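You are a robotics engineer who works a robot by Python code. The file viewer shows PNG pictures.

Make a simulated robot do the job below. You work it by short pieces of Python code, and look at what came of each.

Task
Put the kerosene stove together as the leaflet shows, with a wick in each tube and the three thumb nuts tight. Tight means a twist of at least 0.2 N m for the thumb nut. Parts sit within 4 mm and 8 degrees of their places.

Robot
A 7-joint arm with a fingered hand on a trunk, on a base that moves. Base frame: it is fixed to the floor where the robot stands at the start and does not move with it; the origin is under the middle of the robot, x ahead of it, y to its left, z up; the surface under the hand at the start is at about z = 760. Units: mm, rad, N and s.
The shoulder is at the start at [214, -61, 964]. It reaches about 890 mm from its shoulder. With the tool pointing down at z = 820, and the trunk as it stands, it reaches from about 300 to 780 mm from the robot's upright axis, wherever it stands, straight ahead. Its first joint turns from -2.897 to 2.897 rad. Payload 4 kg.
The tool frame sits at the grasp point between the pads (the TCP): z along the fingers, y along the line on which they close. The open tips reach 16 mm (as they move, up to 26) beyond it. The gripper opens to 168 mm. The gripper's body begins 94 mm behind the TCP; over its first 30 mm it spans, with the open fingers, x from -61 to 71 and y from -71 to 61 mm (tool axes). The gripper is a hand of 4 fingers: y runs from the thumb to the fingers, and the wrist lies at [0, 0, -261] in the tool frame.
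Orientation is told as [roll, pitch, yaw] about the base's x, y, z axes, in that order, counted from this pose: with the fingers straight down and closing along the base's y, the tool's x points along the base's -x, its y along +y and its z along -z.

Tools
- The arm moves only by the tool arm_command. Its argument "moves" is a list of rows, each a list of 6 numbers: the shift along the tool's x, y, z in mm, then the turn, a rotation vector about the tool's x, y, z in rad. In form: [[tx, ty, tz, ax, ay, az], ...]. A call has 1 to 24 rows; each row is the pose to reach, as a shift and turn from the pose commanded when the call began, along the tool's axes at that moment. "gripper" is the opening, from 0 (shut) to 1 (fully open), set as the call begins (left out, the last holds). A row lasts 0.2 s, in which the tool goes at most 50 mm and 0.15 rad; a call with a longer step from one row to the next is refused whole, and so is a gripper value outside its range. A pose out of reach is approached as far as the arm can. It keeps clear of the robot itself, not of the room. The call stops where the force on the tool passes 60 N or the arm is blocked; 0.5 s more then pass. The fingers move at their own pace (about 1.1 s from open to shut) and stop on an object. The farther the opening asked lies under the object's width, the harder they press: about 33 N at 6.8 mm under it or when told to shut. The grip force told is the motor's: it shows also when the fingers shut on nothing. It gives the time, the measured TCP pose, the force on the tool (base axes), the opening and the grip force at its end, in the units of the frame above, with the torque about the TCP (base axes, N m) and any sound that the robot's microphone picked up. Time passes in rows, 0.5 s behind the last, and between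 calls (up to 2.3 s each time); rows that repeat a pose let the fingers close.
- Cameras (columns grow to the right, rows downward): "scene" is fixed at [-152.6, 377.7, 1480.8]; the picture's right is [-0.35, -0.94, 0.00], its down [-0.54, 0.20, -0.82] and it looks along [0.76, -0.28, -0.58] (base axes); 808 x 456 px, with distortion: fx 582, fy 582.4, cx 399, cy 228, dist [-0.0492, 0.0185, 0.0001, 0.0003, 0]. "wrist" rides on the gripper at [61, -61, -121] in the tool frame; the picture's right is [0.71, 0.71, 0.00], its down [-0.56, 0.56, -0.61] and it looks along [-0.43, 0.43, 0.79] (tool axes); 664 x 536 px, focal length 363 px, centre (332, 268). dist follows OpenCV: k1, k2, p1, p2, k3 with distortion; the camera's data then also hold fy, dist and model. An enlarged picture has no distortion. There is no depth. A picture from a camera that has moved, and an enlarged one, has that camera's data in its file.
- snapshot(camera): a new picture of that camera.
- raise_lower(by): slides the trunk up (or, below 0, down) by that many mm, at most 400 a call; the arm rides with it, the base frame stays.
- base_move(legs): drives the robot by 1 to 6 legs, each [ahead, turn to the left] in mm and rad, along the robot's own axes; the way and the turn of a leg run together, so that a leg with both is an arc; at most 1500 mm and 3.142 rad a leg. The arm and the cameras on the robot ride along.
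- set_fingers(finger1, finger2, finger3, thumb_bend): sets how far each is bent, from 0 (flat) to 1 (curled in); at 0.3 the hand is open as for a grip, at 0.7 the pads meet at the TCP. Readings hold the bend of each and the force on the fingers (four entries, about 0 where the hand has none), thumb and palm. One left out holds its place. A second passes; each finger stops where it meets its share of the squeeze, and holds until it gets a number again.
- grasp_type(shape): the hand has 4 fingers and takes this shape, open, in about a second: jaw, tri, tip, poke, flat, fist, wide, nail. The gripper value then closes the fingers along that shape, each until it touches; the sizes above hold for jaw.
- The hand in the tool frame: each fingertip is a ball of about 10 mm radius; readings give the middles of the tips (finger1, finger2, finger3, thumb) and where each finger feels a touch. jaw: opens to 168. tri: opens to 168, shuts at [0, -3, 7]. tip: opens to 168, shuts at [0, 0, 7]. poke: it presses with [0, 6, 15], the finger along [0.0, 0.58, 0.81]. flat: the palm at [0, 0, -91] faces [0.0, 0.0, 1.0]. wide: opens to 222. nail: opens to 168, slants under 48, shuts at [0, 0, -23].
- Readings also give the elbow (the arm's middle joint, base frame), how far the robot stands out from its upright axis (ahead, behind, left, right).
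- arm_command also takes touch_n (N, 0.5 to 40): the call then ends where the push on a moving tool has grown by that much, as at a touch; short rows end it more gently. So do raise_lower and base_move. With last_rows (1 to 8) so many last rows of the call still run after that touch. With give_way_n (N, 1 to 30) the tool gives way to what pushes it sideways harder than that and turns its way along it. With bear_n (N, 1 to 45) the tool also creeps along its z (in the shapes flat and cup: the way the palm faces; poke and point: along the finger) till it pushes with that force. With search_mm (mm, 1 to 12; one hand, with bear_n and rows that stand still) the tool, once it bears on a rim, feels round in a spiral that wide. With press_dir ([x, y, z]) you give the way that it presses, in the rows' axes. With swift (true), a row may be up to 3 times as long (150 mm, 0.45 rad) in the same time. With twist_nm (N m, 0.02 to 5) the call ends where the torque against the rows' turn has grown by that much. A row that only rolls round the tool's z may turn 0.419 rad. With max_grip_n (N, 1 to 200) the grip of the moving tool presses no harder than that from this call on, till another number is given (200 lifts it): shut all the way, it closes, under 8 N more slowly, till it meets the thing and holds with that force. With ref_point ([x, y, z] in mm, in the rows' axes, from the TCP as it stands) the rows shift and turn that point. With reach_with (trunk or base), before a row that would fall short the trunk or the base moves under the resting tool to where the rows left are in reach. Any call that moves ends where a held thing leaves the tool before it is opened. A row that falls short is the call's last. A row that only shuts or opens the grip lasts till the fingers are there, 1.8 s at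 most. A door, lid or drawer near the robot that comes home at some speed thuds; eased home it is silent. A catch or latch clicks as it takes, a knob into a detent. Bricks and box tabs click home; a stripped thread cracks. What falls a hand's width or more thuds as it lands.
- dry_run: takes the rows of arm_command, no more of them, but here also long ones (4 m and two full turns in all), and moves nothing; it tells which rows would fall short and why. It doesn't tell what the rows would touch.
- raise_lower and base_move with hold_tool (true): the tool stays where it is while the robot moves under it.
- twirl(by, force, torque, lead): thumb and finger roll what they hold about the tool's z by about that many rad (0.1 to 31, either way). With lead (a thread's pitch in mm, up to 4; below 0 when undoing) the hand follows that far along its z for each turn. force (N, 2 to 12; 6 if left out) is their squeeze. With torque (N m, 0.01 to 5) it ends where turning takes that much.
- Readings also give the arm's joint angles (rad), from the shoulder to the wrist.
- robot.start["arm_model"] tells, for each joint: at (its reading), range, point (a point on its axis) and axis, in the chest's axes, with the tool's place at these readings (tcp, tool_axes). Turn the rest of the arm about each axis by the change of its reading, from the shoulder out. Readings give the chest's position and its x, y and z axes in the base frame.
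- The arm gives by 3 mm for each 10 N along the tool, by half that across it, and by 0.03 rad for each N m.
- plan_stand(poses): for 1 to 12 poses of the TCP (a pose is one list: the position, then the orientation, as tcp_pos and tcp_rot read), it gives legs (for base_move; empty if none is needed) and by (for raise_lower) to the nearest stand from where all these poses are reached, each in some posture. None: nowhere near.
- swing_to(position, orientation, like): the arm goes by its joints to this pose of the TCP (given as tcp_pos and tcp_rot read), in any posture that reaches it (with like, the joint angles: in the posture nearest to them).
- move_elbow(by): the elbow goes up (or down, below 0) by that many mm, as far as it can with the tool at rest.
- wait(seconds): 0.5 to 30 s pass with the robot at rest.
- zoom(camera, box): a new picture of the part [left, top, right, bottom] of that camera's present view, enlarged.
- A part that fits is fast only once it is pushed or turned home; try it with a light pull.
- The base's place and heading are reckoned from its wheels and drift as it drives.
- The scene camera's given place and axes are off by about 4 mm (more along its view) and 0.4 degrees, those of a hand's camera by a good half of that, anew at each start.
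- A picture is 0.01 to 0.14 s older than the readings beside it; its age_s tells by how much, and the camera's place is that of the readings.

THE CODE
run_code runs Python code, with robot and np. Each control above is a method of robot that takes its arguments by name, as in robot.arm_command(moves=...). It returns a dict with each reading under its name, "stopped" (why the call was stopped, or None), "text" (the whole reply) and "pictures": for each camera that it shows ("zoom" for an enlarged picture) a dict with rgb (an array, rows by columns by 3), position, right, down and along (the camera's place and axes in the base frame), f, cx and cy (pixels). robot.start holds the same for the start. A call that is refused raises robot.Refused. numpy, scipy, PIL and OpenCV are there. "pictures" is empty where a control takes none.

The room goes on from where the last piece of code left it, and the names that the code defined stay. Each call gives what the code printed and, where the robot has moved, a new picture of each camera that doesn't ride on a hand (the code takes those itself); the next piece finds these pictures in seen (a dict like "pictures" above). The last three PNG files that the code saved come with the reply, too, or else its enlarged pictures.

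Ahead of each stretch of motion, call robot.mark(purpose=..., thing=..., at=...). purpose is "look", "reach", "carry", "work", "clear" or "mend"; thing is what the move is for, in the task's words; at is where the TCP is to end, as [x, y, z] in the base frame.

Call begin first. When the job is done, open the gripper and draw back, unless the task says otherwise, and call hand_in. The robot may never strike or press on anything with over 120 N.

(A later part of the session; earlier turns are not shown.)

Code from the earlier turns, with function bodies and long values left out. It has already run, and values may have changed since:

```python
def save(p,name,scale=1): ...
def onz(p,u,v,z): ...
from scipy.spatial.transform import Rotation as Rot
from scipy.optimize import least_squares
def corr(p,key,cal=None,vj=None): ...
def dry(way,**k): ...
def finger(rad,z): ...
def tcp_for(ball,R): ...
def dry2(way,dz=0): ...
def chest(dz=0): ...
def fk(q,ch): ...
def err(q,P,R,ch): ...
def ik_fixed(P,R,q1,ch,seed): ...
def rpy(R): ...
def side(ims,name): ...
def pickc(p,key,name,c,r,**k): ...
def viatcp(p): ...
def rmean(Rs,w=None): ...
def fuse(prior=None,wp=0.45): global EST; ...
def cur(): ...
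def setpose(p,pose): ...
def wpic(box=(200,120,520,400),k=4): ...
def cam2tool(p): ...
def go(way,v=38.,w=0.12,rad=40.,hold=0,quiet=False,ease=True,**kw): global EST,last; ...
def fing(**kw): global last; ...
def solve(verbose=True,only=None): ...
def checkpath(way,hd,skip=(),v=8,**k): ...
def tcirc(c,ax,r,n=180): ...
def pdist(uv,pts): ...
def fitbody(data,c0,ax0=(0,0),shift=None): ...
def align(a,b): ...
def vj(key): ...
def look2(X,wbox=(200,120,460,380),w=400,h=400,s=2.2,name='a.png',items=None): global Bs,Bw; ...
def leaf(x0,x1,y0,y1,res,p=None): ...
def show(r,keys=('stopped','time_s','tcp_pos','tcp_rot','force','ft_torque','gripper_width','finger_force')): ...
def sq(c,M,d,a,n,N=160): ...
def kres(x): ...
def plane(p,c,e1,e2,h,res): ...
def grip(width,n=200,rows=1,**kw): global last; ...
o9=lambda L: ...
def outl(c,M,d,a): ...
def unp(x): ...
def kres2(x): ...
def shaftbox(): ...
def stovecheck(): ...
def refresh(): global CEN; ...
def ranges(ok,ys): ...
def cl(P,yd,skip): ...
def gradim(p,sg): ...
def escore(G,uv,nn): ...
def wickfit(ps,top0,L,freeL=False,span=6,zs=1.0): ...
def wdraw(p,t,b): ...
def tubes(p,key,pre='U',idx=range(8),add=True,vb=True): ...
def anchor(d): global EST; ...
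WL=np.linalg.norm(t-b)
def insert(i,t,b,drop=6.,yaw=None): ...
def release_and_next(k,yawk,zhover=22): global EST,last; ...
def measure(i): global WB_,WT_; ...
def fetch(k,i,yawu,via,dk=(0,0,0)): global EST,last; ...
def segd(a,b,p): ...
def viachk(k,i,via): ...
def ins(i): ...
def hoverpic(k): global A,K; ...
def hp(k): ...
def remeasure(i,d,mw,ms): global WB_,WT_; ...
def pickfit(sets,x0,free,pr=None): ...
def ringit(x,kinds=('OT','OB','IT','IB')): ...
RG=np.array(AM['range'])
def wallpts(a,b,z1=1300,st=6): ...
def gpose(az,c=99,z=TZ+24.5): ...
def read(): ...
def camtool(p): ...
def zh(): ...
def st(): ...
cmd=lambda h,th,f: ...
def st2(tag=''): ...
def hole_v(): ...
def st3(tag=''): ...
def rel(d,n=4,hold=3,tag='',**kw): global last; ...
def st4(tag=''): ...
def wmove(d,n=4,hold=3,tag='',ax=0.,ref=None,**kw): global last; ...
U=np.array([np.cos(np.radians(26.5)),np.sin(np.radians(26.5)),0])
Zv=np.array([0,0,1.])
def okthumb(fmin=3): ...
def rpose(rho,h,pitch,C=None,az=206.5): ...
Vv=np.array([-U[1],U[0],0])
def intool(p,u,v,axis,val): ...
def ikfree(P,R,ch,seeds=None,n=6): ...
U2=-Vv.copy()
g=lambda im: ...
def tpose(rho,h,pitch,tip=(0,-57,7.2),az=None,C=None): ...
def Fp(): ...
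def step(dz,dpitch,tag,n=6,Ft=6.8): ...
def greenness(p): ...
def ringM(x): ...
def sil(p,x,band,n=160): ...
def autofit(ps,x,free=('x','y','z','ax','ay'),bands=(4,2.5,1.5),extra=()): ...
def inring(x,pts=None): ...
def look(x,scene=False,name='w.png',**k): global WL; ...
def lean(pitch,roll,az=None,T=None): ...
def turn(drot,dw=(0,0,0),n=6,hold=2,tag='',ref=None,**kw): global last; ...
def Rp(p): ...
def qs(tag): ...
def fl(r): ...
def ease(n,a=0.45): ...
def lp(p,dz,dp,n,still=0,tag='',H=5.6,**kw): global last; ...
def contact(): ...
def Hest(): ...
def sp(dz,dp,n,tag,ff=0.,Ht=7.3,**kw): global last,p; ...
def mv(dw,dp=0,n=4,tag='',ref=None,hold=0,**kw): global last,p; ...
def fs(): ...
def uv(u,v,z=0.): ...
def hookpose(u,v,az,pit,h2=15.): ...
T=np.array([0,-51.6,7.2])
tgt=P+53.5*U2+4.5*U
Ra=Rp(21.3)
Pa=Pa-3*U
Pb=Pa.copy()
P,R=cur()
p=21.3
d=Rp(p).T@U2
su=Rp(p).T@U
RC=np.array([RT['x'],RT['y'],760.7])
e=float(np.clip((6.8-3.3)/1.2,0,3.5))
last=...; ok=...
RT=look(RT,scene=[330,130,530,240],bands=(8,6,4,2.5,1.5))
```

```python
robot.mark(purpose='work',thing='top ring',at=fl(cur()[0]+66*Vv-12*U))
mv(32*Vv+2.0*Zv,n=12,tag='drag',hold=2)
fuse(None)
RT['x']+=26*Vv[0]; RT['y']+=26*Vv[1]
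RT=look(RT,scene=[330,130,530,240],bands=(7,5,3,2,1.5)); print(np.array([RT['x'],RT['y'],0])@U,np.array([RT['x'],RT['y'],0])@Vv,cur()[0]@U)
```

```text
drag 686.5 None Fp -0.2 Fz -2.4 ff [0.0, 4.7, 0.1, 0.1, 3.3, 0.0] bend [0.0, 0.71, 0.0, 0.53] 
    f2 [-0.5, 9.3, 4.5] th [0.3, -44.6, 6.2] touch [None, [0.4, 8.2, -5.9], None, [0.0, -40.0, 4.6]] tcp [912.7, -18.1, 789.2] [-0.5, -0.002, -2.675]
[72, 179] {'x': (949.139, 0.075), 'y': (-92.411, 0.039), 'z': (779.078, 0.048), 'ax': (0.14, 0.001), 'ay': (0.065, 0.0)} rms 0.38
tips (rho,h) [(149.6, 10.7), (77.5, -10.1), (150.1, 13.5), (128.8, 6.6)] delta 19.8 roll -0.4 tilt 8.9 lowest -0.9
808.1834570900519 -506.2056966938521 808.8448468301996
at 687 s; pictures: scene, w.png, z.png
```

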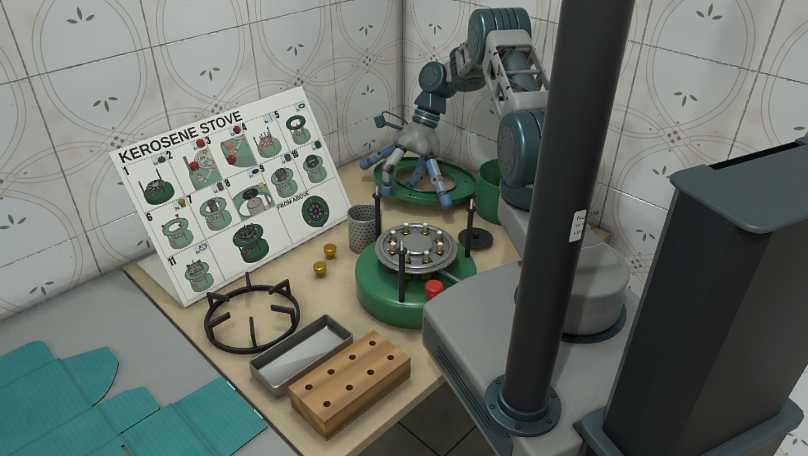

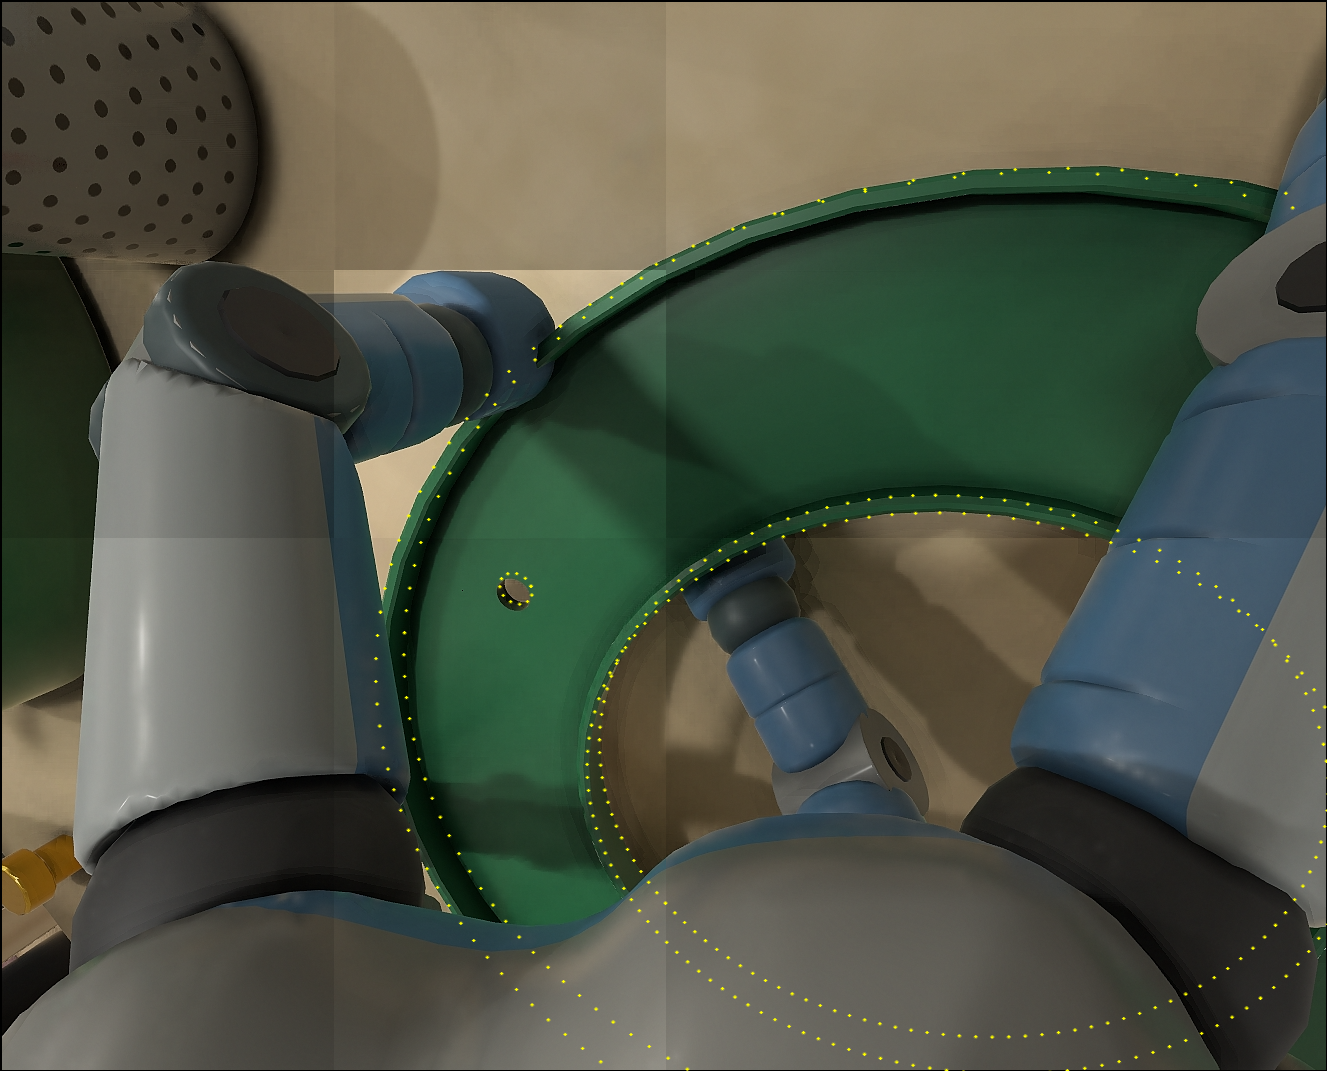

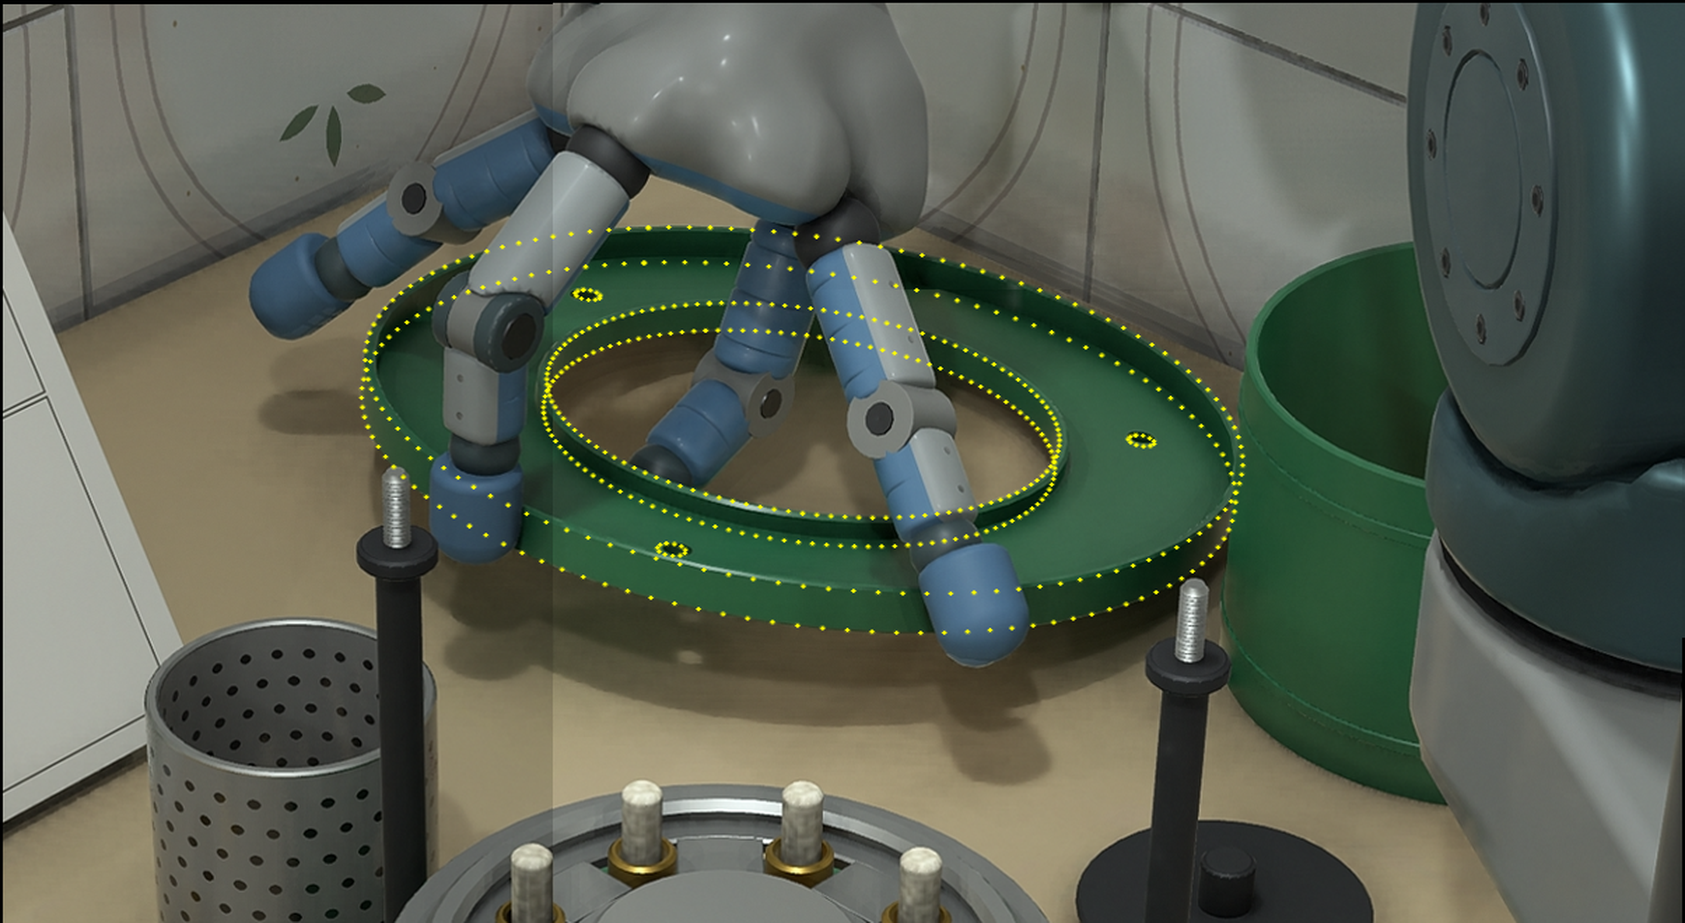

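```python
F2=[0.,8.2,-5.5]
r_=np.r_[Rp(p).T@(34*Vv-12*U-5*Zv),np.radians(11),0,0]
print(robot.dry_run(moves=[fl(r_*s) for s in (.25,.5,.75,1,1.15)],ref_point=F2)['text'][:400] if False else '')
P,R=cur(); Cc=P+R@np.array(F2); q0=np.array(last['joint angles'])
for dp in (6,11,13,15):
    R2=Rp(p+dp); print(dp,ikfree(Cc+34*Vv-12*U-5*Zv-R2@np.array(F2),R2,chest(),n=3))
mv(17*Vv-5*U-2.5*Zv,6,n=9,tag='p1',ref=F2,hold=1)
fuse(None)
RT['x'],RT['y']=(np.array([RT['x'],RT['y'],0])+17*Vv-3*U)[:2]
RT=look(RT,scene=[330,130,530,240],bands=(7,5,3,2,1.5)); print(np.array([RT['x'],RT['y'],0])@U,np.array([RT['x'],RT['y'],0])@Vv,cur()[0]@U)
```

```text
6 (np.float64(0.0010839959063500206), array([ 0.24,  0.04,  1.08,  1.34, -0.84,  0.93,  1.55]))
11 (np.float64(7.7373949565554e-08), array([-0.08,  0.53,  1.29,  1.02, -1.18,  1.09,  1.76]))
13 (np.float64(6.538742182392079e-08), array([ 0.24,  0.1 ,  1.28,  1.07, -1.16,  1.  ,  1.8 ]))
15 (np.float64(1.0002623843982902e-08), array([ 0.18,  0.21,  1.41,  0.84, -1.4 ,  1.05,  2.02]))
p1 688.7 None Fp -0.6 Fz -1.7 ff [0.0, 3.7, 0.0, 0.0, 1.9, 0.2] bend [0.0, 0.71, 0.0, 0.54] 
    f2 [0.1, 8.2, 5.6] th [0.6, -42.6, 6.0] touch [None, [0.0, 10.5, -10.0], None, [-0.2, -37.3, 1.6]] tcp [901.2, -5.4, 788.3] [-0.599, -0.002, -2.674]
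[67, 177] {'x': (941.636, 0.078), 'y': (-83.413, 0.041), 'z': (778.651, 0.051), 'ax': (0.138, 0.001), 'ay': (0.066, 0.0)} rms 0.39
tips (rho,h) [(149.8, 9.9), (83.9, -11.9), (152.9, 11.9), (129.9, 9.6)] delta 25.5 roll -0.2 tilt 8.8 lowest -1.1
805.4839506659165 -494.8054035833591 804.4633883934268
at 689 s; pictures: scene, w.png, z.png
```

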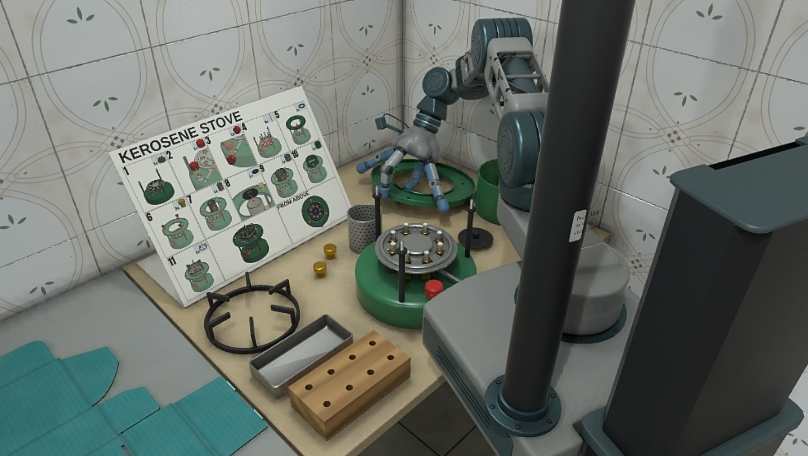

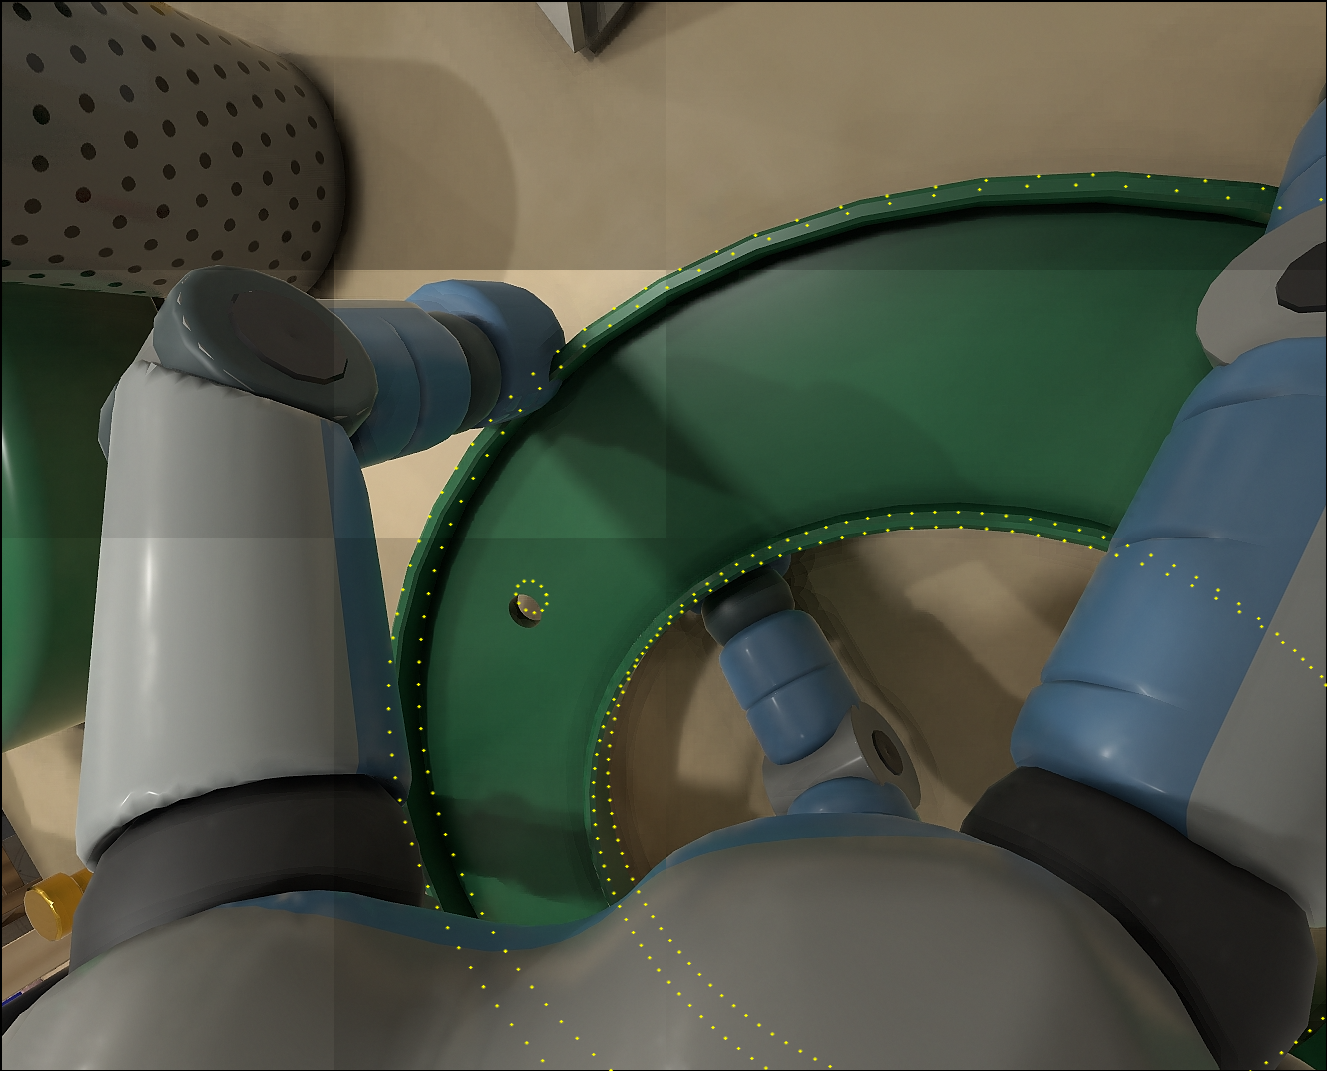

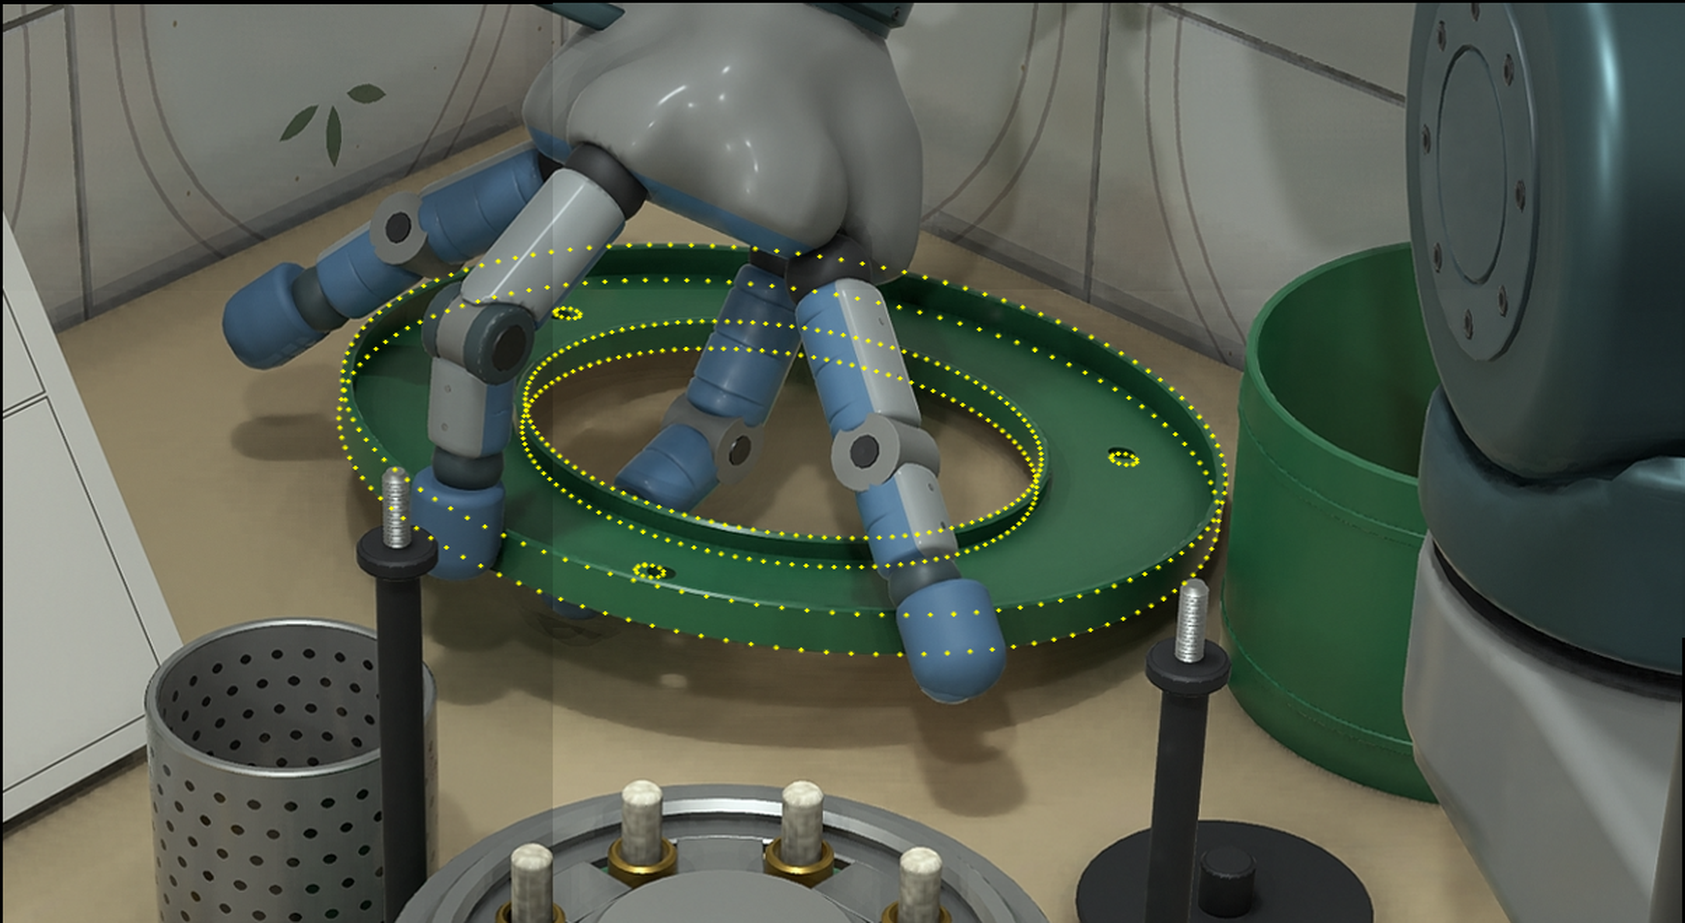

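```python
F2=[0.,10.5,-10.]
P,R=cur(); Cc=P+R@np.array(F2); print('contact',Cc@U,Cc@Vv,Cc[2]-760.2); q0=np.array(last['joint angles']); print(q0)
def pose_at(Cn,pit,daz=0,roll=0):
    R2=Rot.from_rotvec([0,0,np.radians(daz)]).as_matrix()@Rot.from_rotvec(U2*np.radians(roll)).as_matrix()@Rp(pit); return Cn-R2@np.array(F2),R2
for du,dv in [(-15,25),(-25,37),(-30,42)]:
    for daz in (0,5):
        out=[]
        for pit in (43,46,49):
            P2,R2=pose_at(Cc+du*U+dv*Vv-6*Zv,pit,daz); e,q=ikfree(P2,R2,chest(),n=3); out.append('%d:%.1f J5 %.2f'%(pit,e,q[4]))
        print(du,dv,daz,out)
P2,R2=pose_at(Cc-25*U+37*Vv-6*Zv,46); dry([(P2,R2)],v=5,w=0.02)
P2,R2=pose_at(Cc-25*U+37*Vv-6*Zv,49); dry([(P2,R2)],v=5,w=0.02)
W_=P2-261*R2[:,2]; print('wrist',W_@U,W_@Vv,W_[2])
```

```text
contact 804.5290985688606 -420.80363498458485 31.06892477025292
[ 0.24  0.07  1.15  1.19 -0.94  1.    1.64]
-15 25 0 ['43:1.7 J5 -1.13', '46:0.0 J5 -1.40', '49:7.1 J5 -1.47']
-15 25 5 ['43:1.1 J5 -1.44', '46:9.2 J5 -1.47', '49:17.5 J5 -1.47']
-25 37 0 ['43:0.0 J5 -1.04', '46:1.3 J5 -1.15', '49:0.0 J5 -1.45']
-25 37 5 ['43:0.0 J5 -1.14', '46:0.0 J5 -1.40', '49:7.6 J5 -1.47']
-30 42 0 ['43:0.0 J5 -1.00', '46:0.0 J5 -1.21', '49:0.0 J5 -1.31']
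-30 42 5 ['43:0.0 J5 -1.08', '46:0.0 J5 -1.38', '49:3.1 J5 -1.47']
every row is in reach
every row is in reach
wrist 779.5290985688607 -566.3471198161003 957.8641916392094
at 689 s; pictures: scene
```

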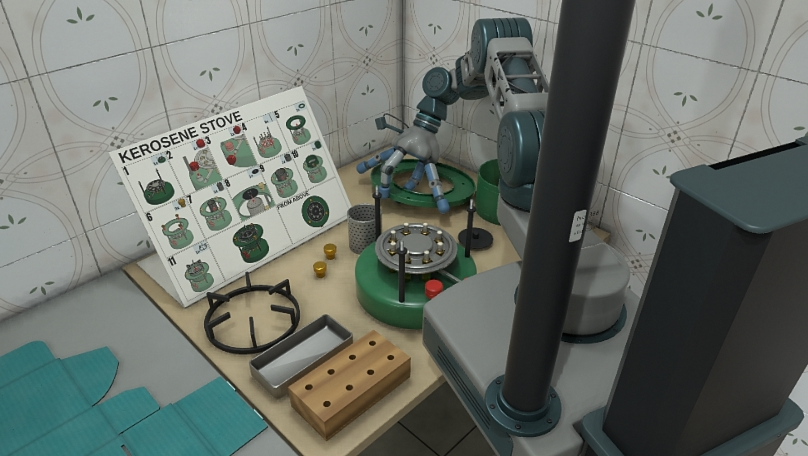

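```python
robot.mark(purpose='work',thing='top ring',at=fl(cur()[0]+37*Vv-25*U-3*Zv))
mv(37*Vv-25*U-3*Zv,4,n=16,tag='p2',ref=F2,hold=1)
fuse(None)
RT['x'],RT['y']=(np.array([RT['x'],RT['y'],0])+35*Vv-18*U)[:2]; RT['z']-=1.5
RT=look(RT,scene=[330,135,530,245],bands=(10,7,5,3,2,1.5)); print(np.array([RT['x'],RT['y'],0])@U,np.array([RT['x'],RT['y'],0])@Vv,cur()[0]@U)
```

```text
p2 692.2 None Fp 0.1 Fz -3.0 ff [0.3, 2.6, 0.0, 0.0, 1.1, 0.0] bend [0.0, 0.72, 0.0, 0.54] 
    f2 [0.1, 4.9, 5.0] th [-0.5, -42.1, 5.7] touch [None, [0.2, 11.1, -14.1], None, [0.5, -37.8, 0.8]] tcp [862.9, 16.6, 786.8] [-0.668, -0.002, -2.679]
[63, 162] {'x': (909.447, 0.079), 'y': (-60.418, 0.045), 'z': (779.201, 0.052), 'ax': (0.135, 0.001), 'ay': (0.076, 0.0)} rms 0.37
tips (rho,h) [(145.0, 8.0), (89.4, -12.7), (159.0, 7.4), (130.6, 9.8)] delta 29.5 roll 0.4 tilt 8.9 lowest -0.8
786.9371176546406 -459.8637063228987 780.0557453006596
at 692 s; pictures: scene, w.png, z.png
```

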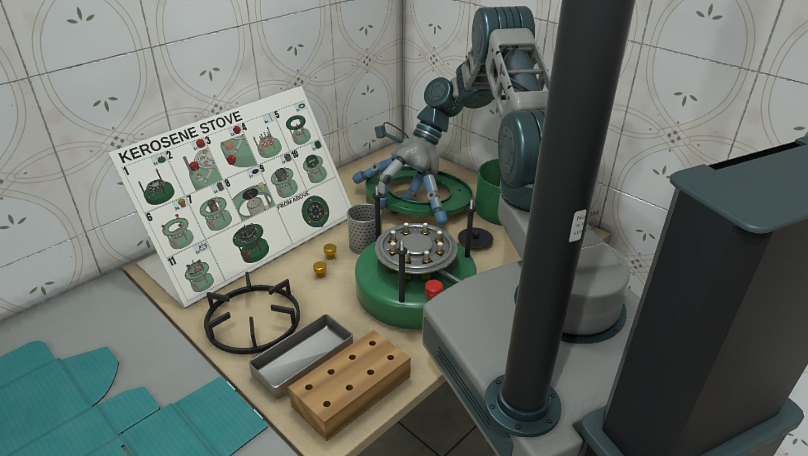

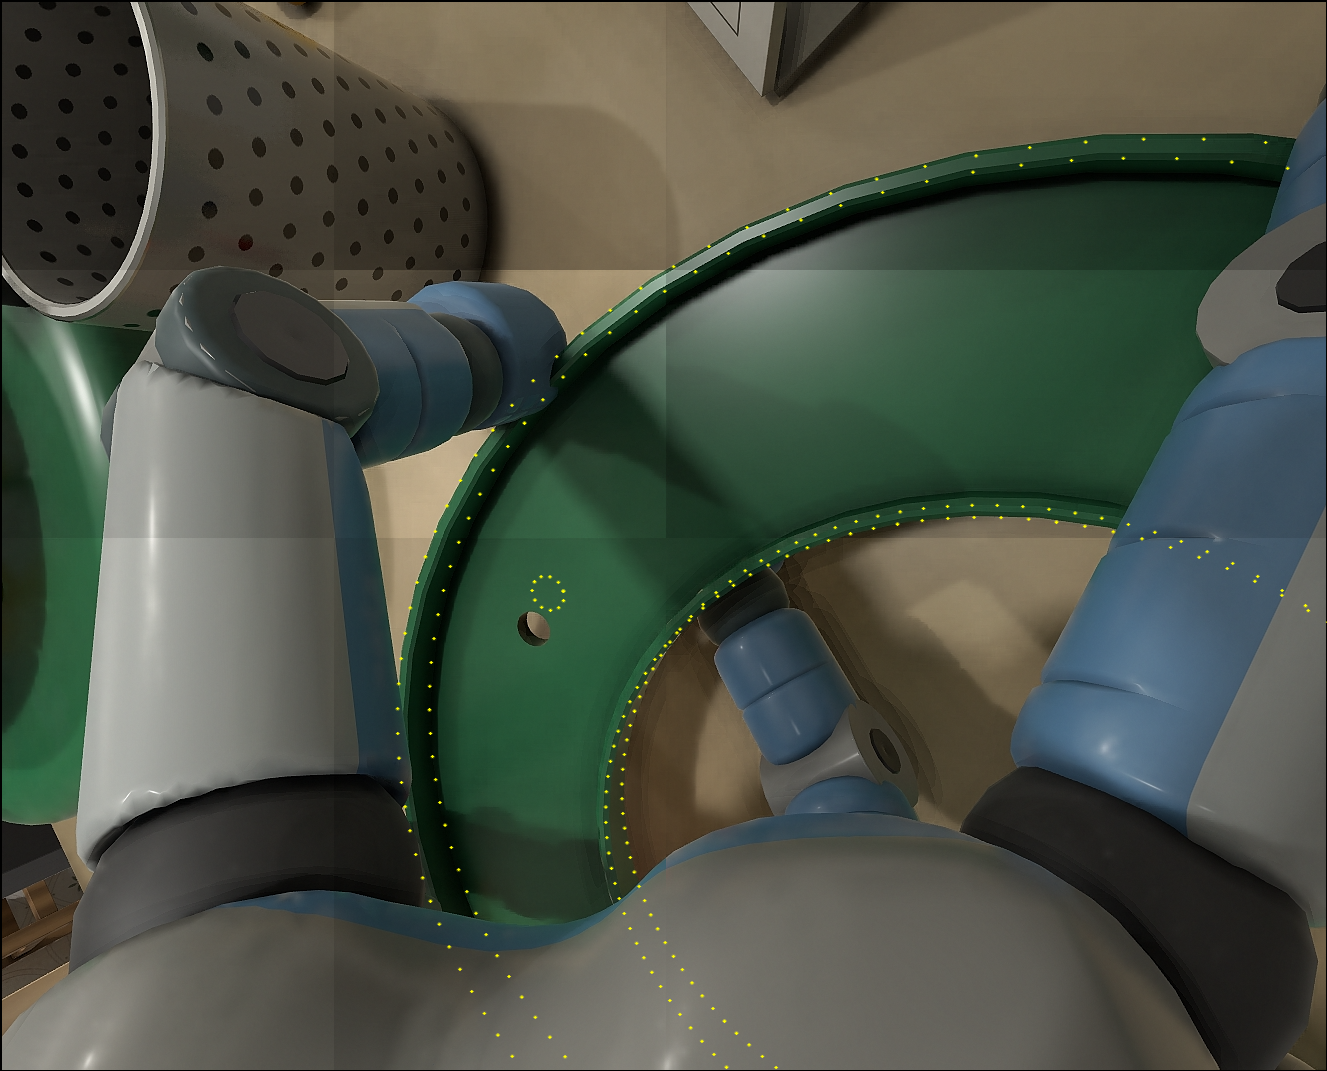

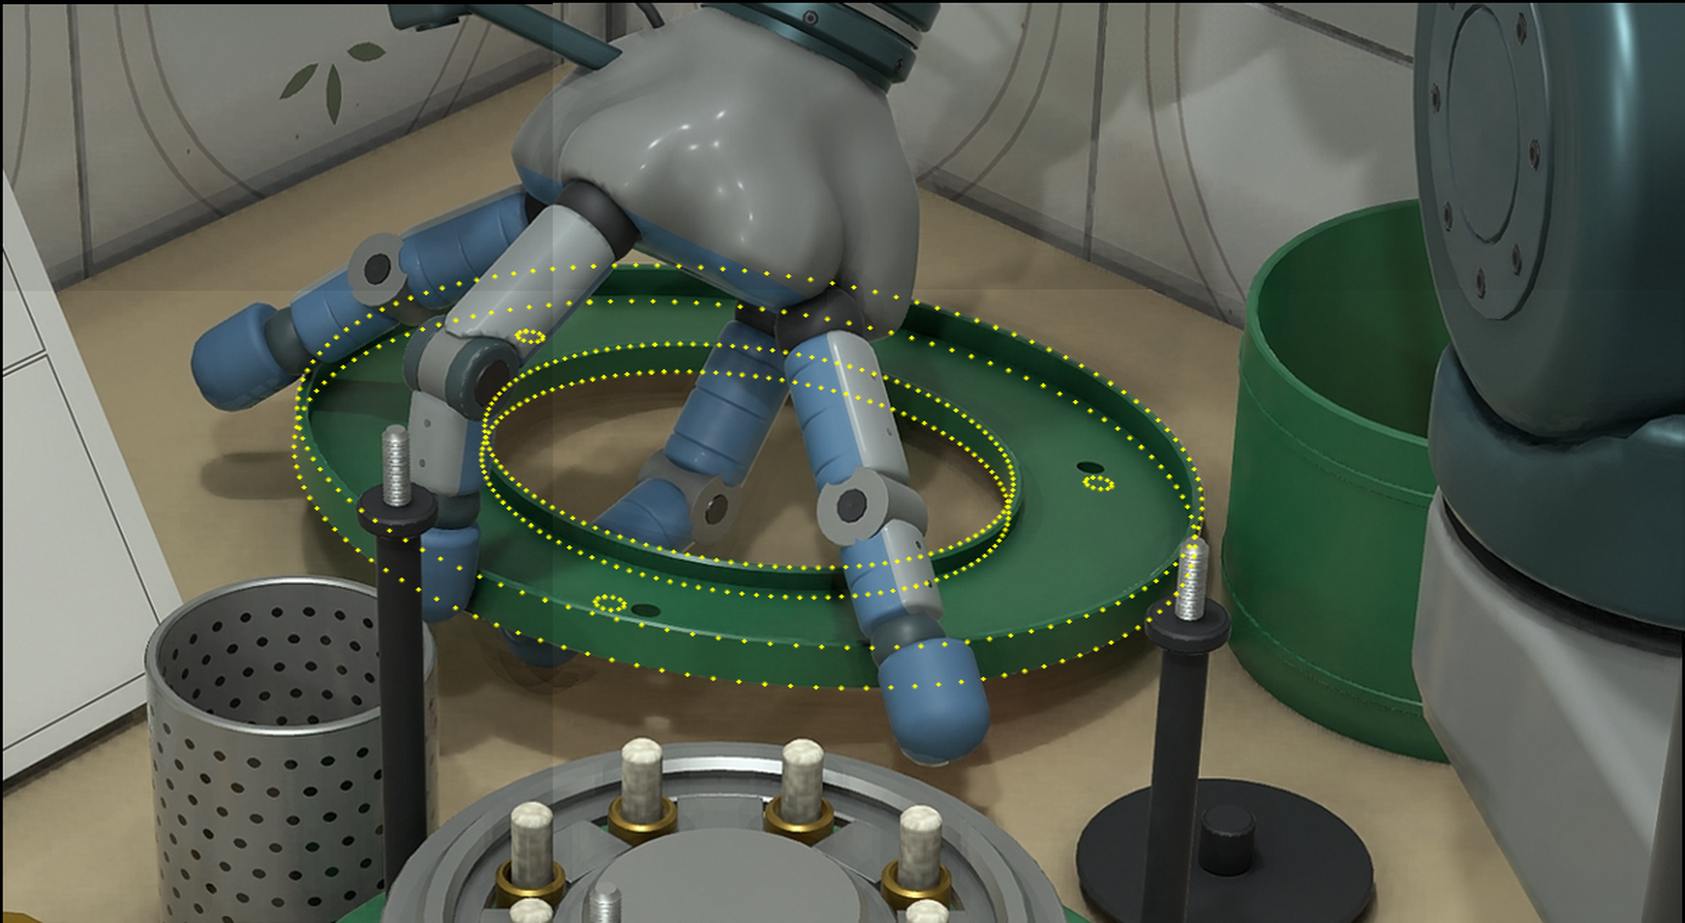

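```python
F2=[0.,11.1,-14.1]; RT['yaw']=0.41
P,R=cur(); Cc=P+R@np.array(F2); print('contact',Cc@U,Cc@Vv,Cc[2]-760.2,p); q0=np.array(last['joint angles']); print(q0)
def ik2(P2,R2):
    best=None
    for s0 in (q0,np.array([.38,.04,1.45,.9,-1.4,.9,2.0])):
        s=least_squares(lambda q: np.r_[err(q,P2,R2,chest())[0]],np.clip(s0,RG[:,0]+.01,RG[:,1]-.01),bounds=(RG[:,0],RG[:,1])); e=np.linalg.norm(s.fun)
        if best is None or e<best[0]-1e-3: best=(e,s.x)
    return best
for du,dv in [(0,0),(-8,10),(-15,18)]:
    for roll in (0,3,-3,6):
        out=[]
        for pit in (49,52,55):
            P2,R2=pose_at(Cc+du*U+dv*Vv,pit,0,roll); e,q=ik2(P2,R2); out.append('%d:%.1f J5 %.2f'%(pit,e,q[4]))
        print(du,dv,roll,out,'wrist u %.0f'%((P2-261*R2[:,2])@U))
```

```text
contact 780.0284041154266 -386.5621426221074 31.331814381643312 38.3
[ 0.25  0.04  1.07  1.44 -0.88  0.89  1.53]
0 0 0 ['49:0.0 J5 -1.36', '52:5.3 J5 -1.47', '55:13.6 J5 -1.47'] wrist u 780
0 0 3 ['49:0.0 J5 -1.30', '52:1.4 J5 -1.42', '55:8.6 J5 -1.47'] wrist u 772
0 0 -3 ['49:3.1 J5 -1.47', '52:10.8 J5 -1.47', '55:18.8 J5 -1.47'] wrist u 788
0 0 6 ['49:0.0 J5 -1.27', '52:0.0 J5 -1.34', '55:3.9 J5 -1.47'] wrist u 764
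-8 10 0 ['49:0.0 J5 -1.46', '52:0.0 J5 -1.39', '55:5.7 J5 -1.47'] wrist u 772
-8 10 3 ['49:0.0 J5 -1.34', '52:0.0 J5 -1.30', '55:0.7 J5 -1.47'] wrist u 764
-8 10 -3 ['49:0.0 J5 -1.47', '52:2.9 J5 -1.47', '55:10.9 J5 -1.47'] wrist u 780
-8 10 6 ['49:0.0 J5 -1.21', '52:0.9 J5 -1.25', '55:0.0 J5 -1.39'] wrist u 756
-15 18 0 ['49:0.0 J5 -1.35', '52:1.0 J5 -1.30', '55:1.0 J5 -1.42'] wrist u 765
-15 18 3 ['49:0.1 J5 -1.10', '52:0.7 J5 -1.23', '55:0.0 J5 -1.35'] wrist u 757
-15 18 -3 ['49:1.3 J5 -1.24', '52:0.0 J5 -1.39', '55:4.2 J5 -1.47'] wrist u 773
-15 18 6 ['49:0.0 J5 -1.07', '52:0.3 J5 -1.17', '55:0.6 J5 -1.30'] wrist u 749
at 692 s; pictures: none, as the robot has not moved
```

```python
lf=onz(WL[0],770,96,760.3); print('leaflet foot',lf@U,lf@Vv)
last=robot.set_fingers(thumb_bend=0.515); qs('thumb off'); fs(); fuse(None)
ok=last['finger forces'][1]>1.2
def goK(Cn,pit,daz,roll,n,tag,K=None,lead=1.0,**kw):
    """move the hook contact K to Cn with the given lean; rows relative to the last commanded pose"""
    global last,CMD,p
    K=np.array(F2 if K is None else K); P0,R0c=CMD; C0=P0+R0c@K
    R2=Rot.from_rotvec([0,0,np.radians(daz)]).as_matrix()@Rot.from_rotvec(U2*np.radians(roll)).as_matrix()@Rp(pit)
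    rv=Rot.from_matrix(R0c.T@R2).as_rotvec(); dt=R0c.T@(Cn-C0)
    rows=[fl(np.r_[dt*min(1,s*lead),rv*s]) for s in ease(n,0.5)]
    last=robot.arm_command(moves=rows,ref_point=fl(K),**kw); CMD=(Cn-R2@K,R2); p=pit; qs(tag); fs()
if ok:
    P,R=cur(); CMD=(P,Rp(38.3)); Cc=P+Rp(38.3)@np.array(F2)
    robot.mark(purpose='work',thing='top ring',at=fl(pose_at(Cc-10*U+10*Vv,51.5,0,2)[0]))
    goK(Cc-10*U+10*Vv+0.5*Zv,46,0,2,12,'p3',lead=1.2)
fuse(None)
RT['x'],RT['y']=(np.array([RT['x'],RT['y'],0])+10*Vv-6*U)[:2]
RT=look(RT,scene=[320,135,520,245],bands=(7,5,3,2,1.5)); print(np.array([RT['x'],RT['y'],0])@U,np.array([RT['x'],RT['y'],0])@Vv,cur()[0]@U,last['joint angles'])
```

```text
leaflet foot 842.9888463982455 -307.2395523699314
thumb off 693.4 None Fp -0.4 Fz -1.5 ff [0.3, 2.6, 0.1, 0.0, 1.2, 0.0] bend [0.0, 0.72, 0.0, 0.51] 
    f2 [-0.6, 3.9, 5.2] th [0.1, -49.1, 7.1] touch [None, [0.6, 8.2, -10.5], None, [1.2, -42.2, 2.8]] tcp [863.0, 17.5, 785.6] [-0.668, -0.002, -2.68]
    sides [125.8, 0.1, -15.2] [-128.4, -0.2, -16.2] motor 1.8
p3 694.4 stopped in row 3: the held thing left the tool; the commande Fp 0.5 Fz -0.1 ff [0.0, 2.8, 0.1, 0.0, 0.5, 0.0] bend [0.0, 0.71, 0.0, 0.51] 
    f2 [0.3, 8.5, 5.0] th [0.1, -49.1, 7.1] touch [None, [0.3, 9.3, -7.2], None, [0.4, -39.8, 7.8]] tcp [861.7, 17.0, 785.6] [-0.677, 0.004, -2.681]
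    sides [125.8, 0.1, -15.2] [-128.4, -0.2, -16.2] motor 1.5
[63, 169] {'x': (905.96, 0.073), 'y': (-54.961, 0.041), 'z': (775.544, 0.05), 'ax': (0.111, 0.001), 'ay': (0.062, 0.0)} rms 0.33
tips (rho,h) [(142.0, 13.0), (81.3, -9.9), (155.9, 11.4), (131.5, 18.4)] delta 31.5 roll 0.6 tilt 7.3 lowest -0.9
786.2513083074803 -453.4241395394815 779.5581424654464 [0.253, 0.042, 1.073, 1.44, -0.887, 0.883, 1.529]
at 694 s; pictures: scene, w.png, z.png
```

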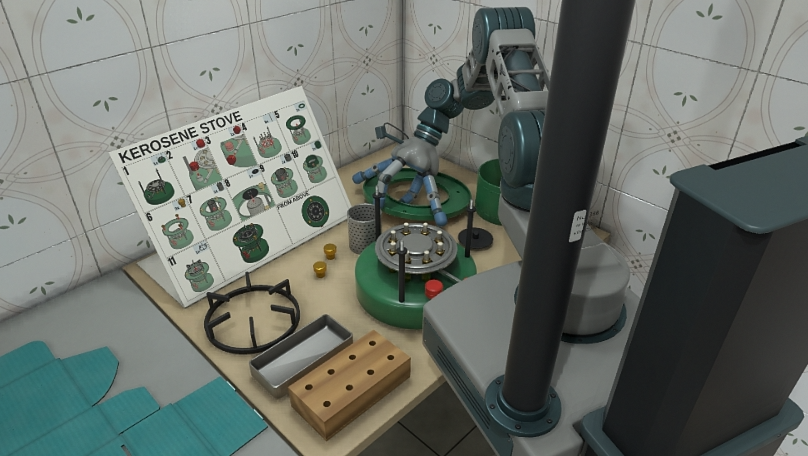

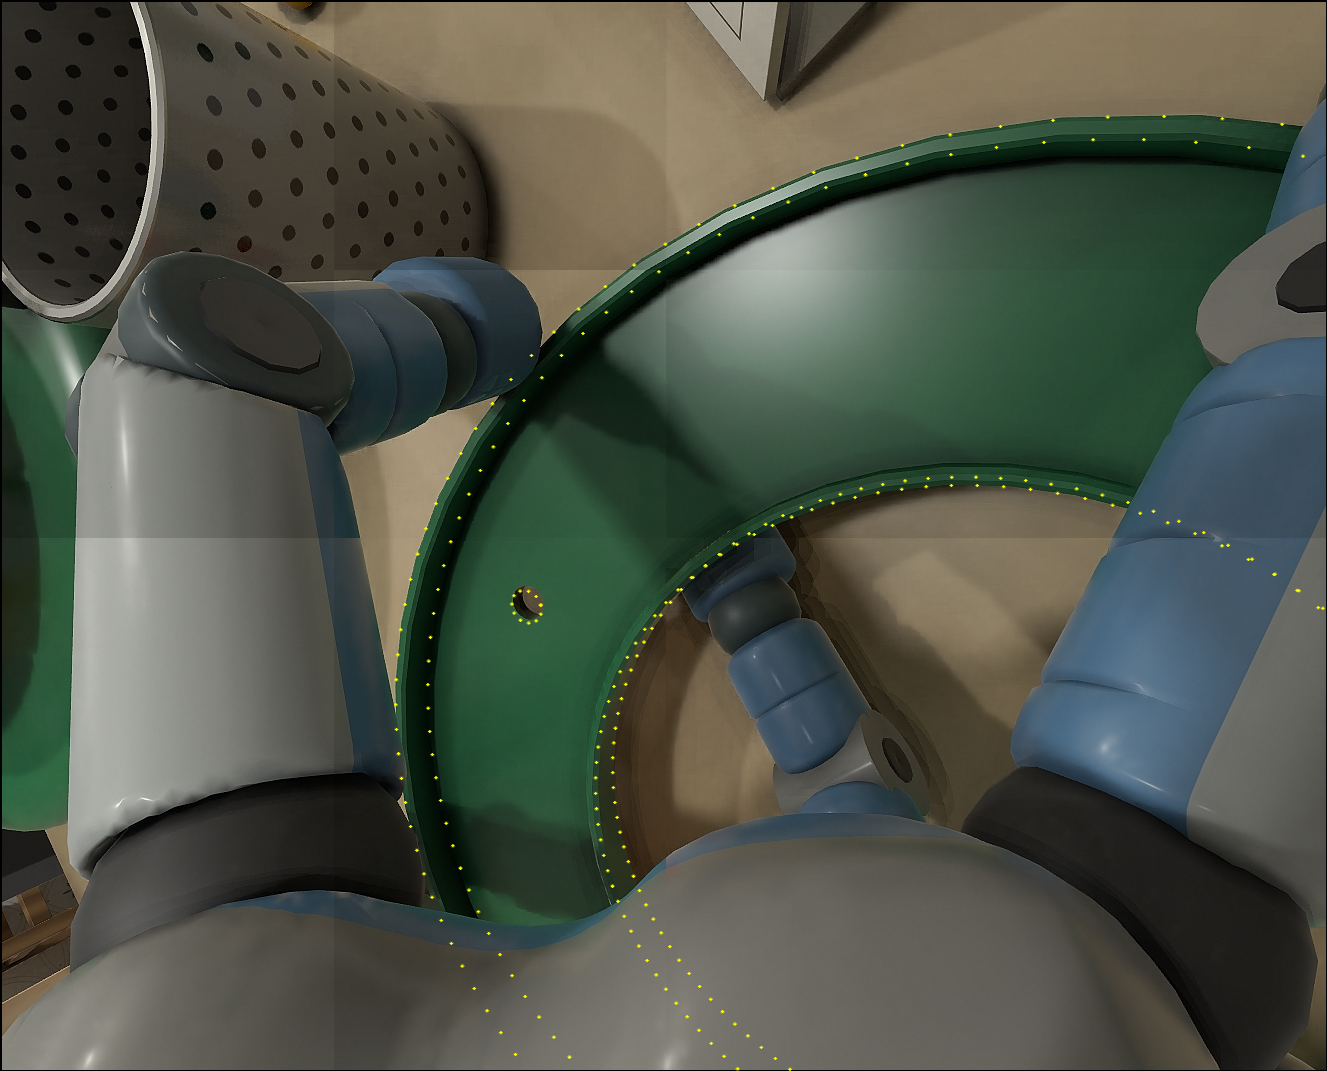

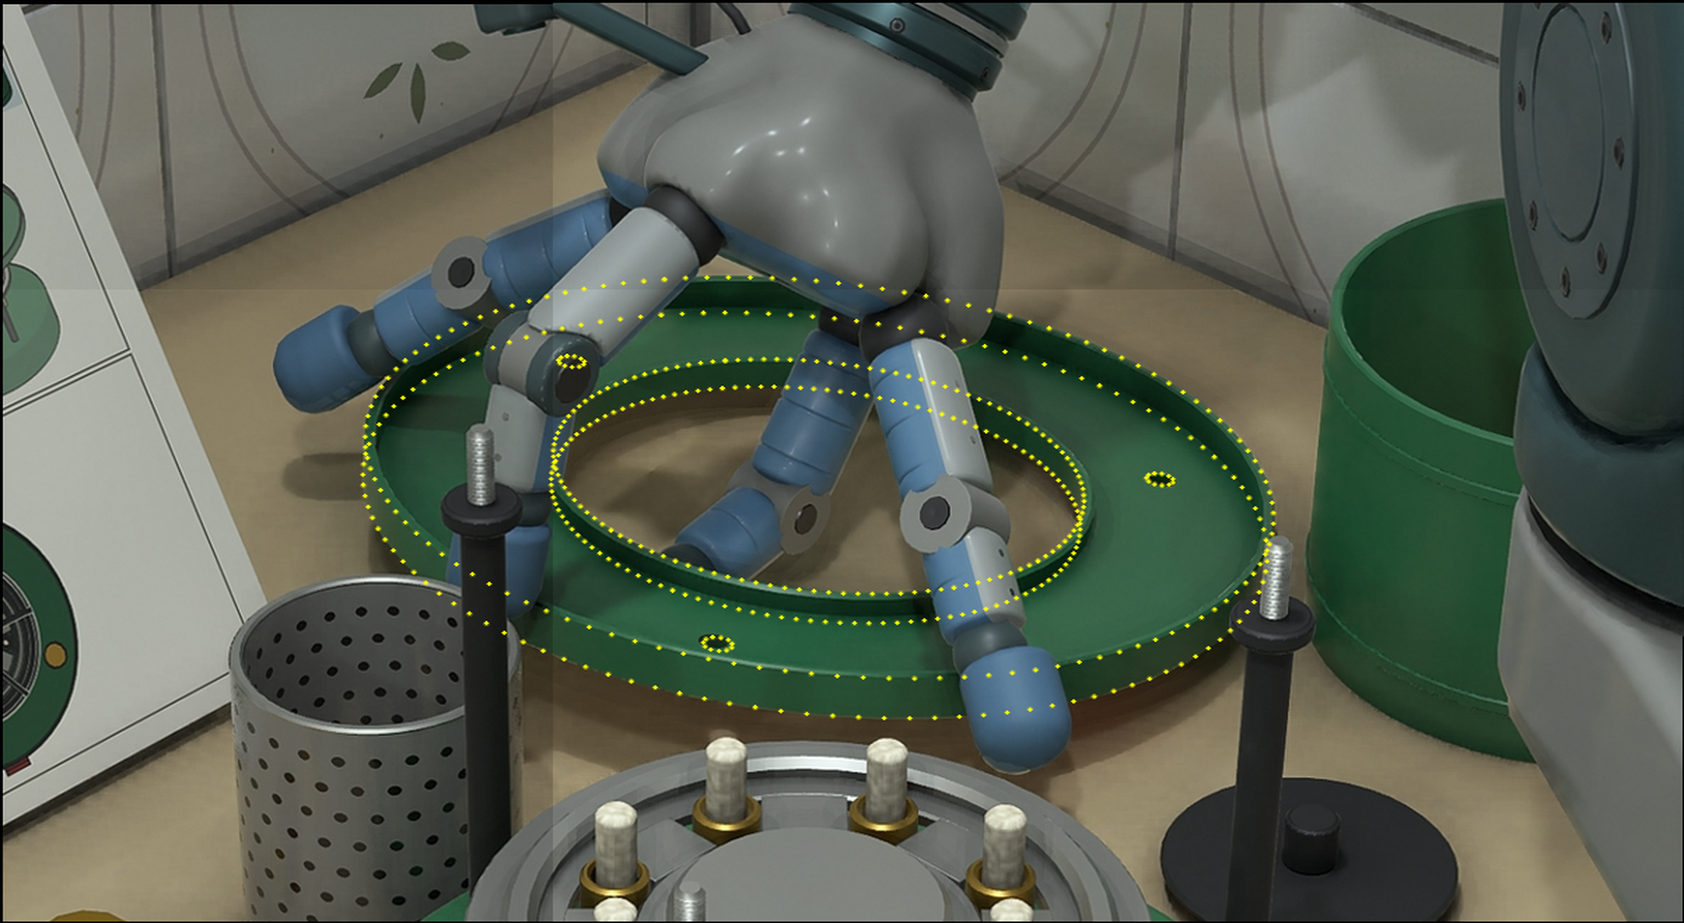

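```python
print(last['text'])
RT=look(RT,scene=[320,135,520,245],bands=(5,3,2,1.5)); print(np.array([RT['x'],RT['y'],0])@U,np.array([RT['x'],RT['y'],0])@Vv)
w=corr(wpic((230,200,480,420),5),'Wx'); save(w,'w2.png')
```

```text
time_s: 694.4
tcp_pos: [861.7, 17.0, 785.6]
tcp_rot: [-0.677, 0.004, -2.681]
force: [0.5, 0.8, -0.1]
ft_torque: [0.04, 0.03, 0.01]
gripper_width: 122.2
finger_force: 1.5
shape: fingers
bend: [0.0, 0.71, 0.0, 0.51]
finger forces: [0.0, 2.8, 0.1, 0.0, 0.5, 0.0]
fingertips: [[125.8, 0.1, -15.2], [0.3, 8.5, 5.0], [-128.4, -0.2, -16.2], [0.1, -49.1, 7.1]]
touch: [-, [0.3, 9.3, -7.2], -, [0.4, -39.8, 7.8]]
joint angles: [0.253, 0.042, 1.073, 1.44, -0.887, 0.883, 1.529]
elbow: [745.5, -146.6, 1176.2]
joints allow a turn about the tool's z of: [1.396, -5.411]
trunk travel left (down, up): [-567.0, 23.0]
robot x, y, heading: [277.8, -73.4, 0.079]
stands out: [724.0, 260.0, 267.0, 267.0]
chest position: [278.6, -71.2, 1084.1]
chest axes: [[0.9967, 0.0813, -0.0002], [-0.0813, 0.9967, 0.0], [0.0002, 0.0, 1.0]]
stops so far: 3, the hardest at 104 N
stopped in row 3: the held thing left the tool; the commanded pose is now the measured one
[63, 171] {'x': (905.954, 0.073), 'y': (-54.966, 0.041), 'z': (775.542, 0.05), 'ax': (0.111, 0.001), 'ay': (0.062, 0.0)} rms 0.33
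tips (rho,h) [(142.0, 13.0), (81.3, -9.9), (155.9, 11.4), (131.5, 18.4)] delta 31.5 roll 0.6 tilt 7.3 lowest -1.0
786.2439154349671 -453.42552851412313
at 694 s; pictures: w.png, z.png, w2.png
```

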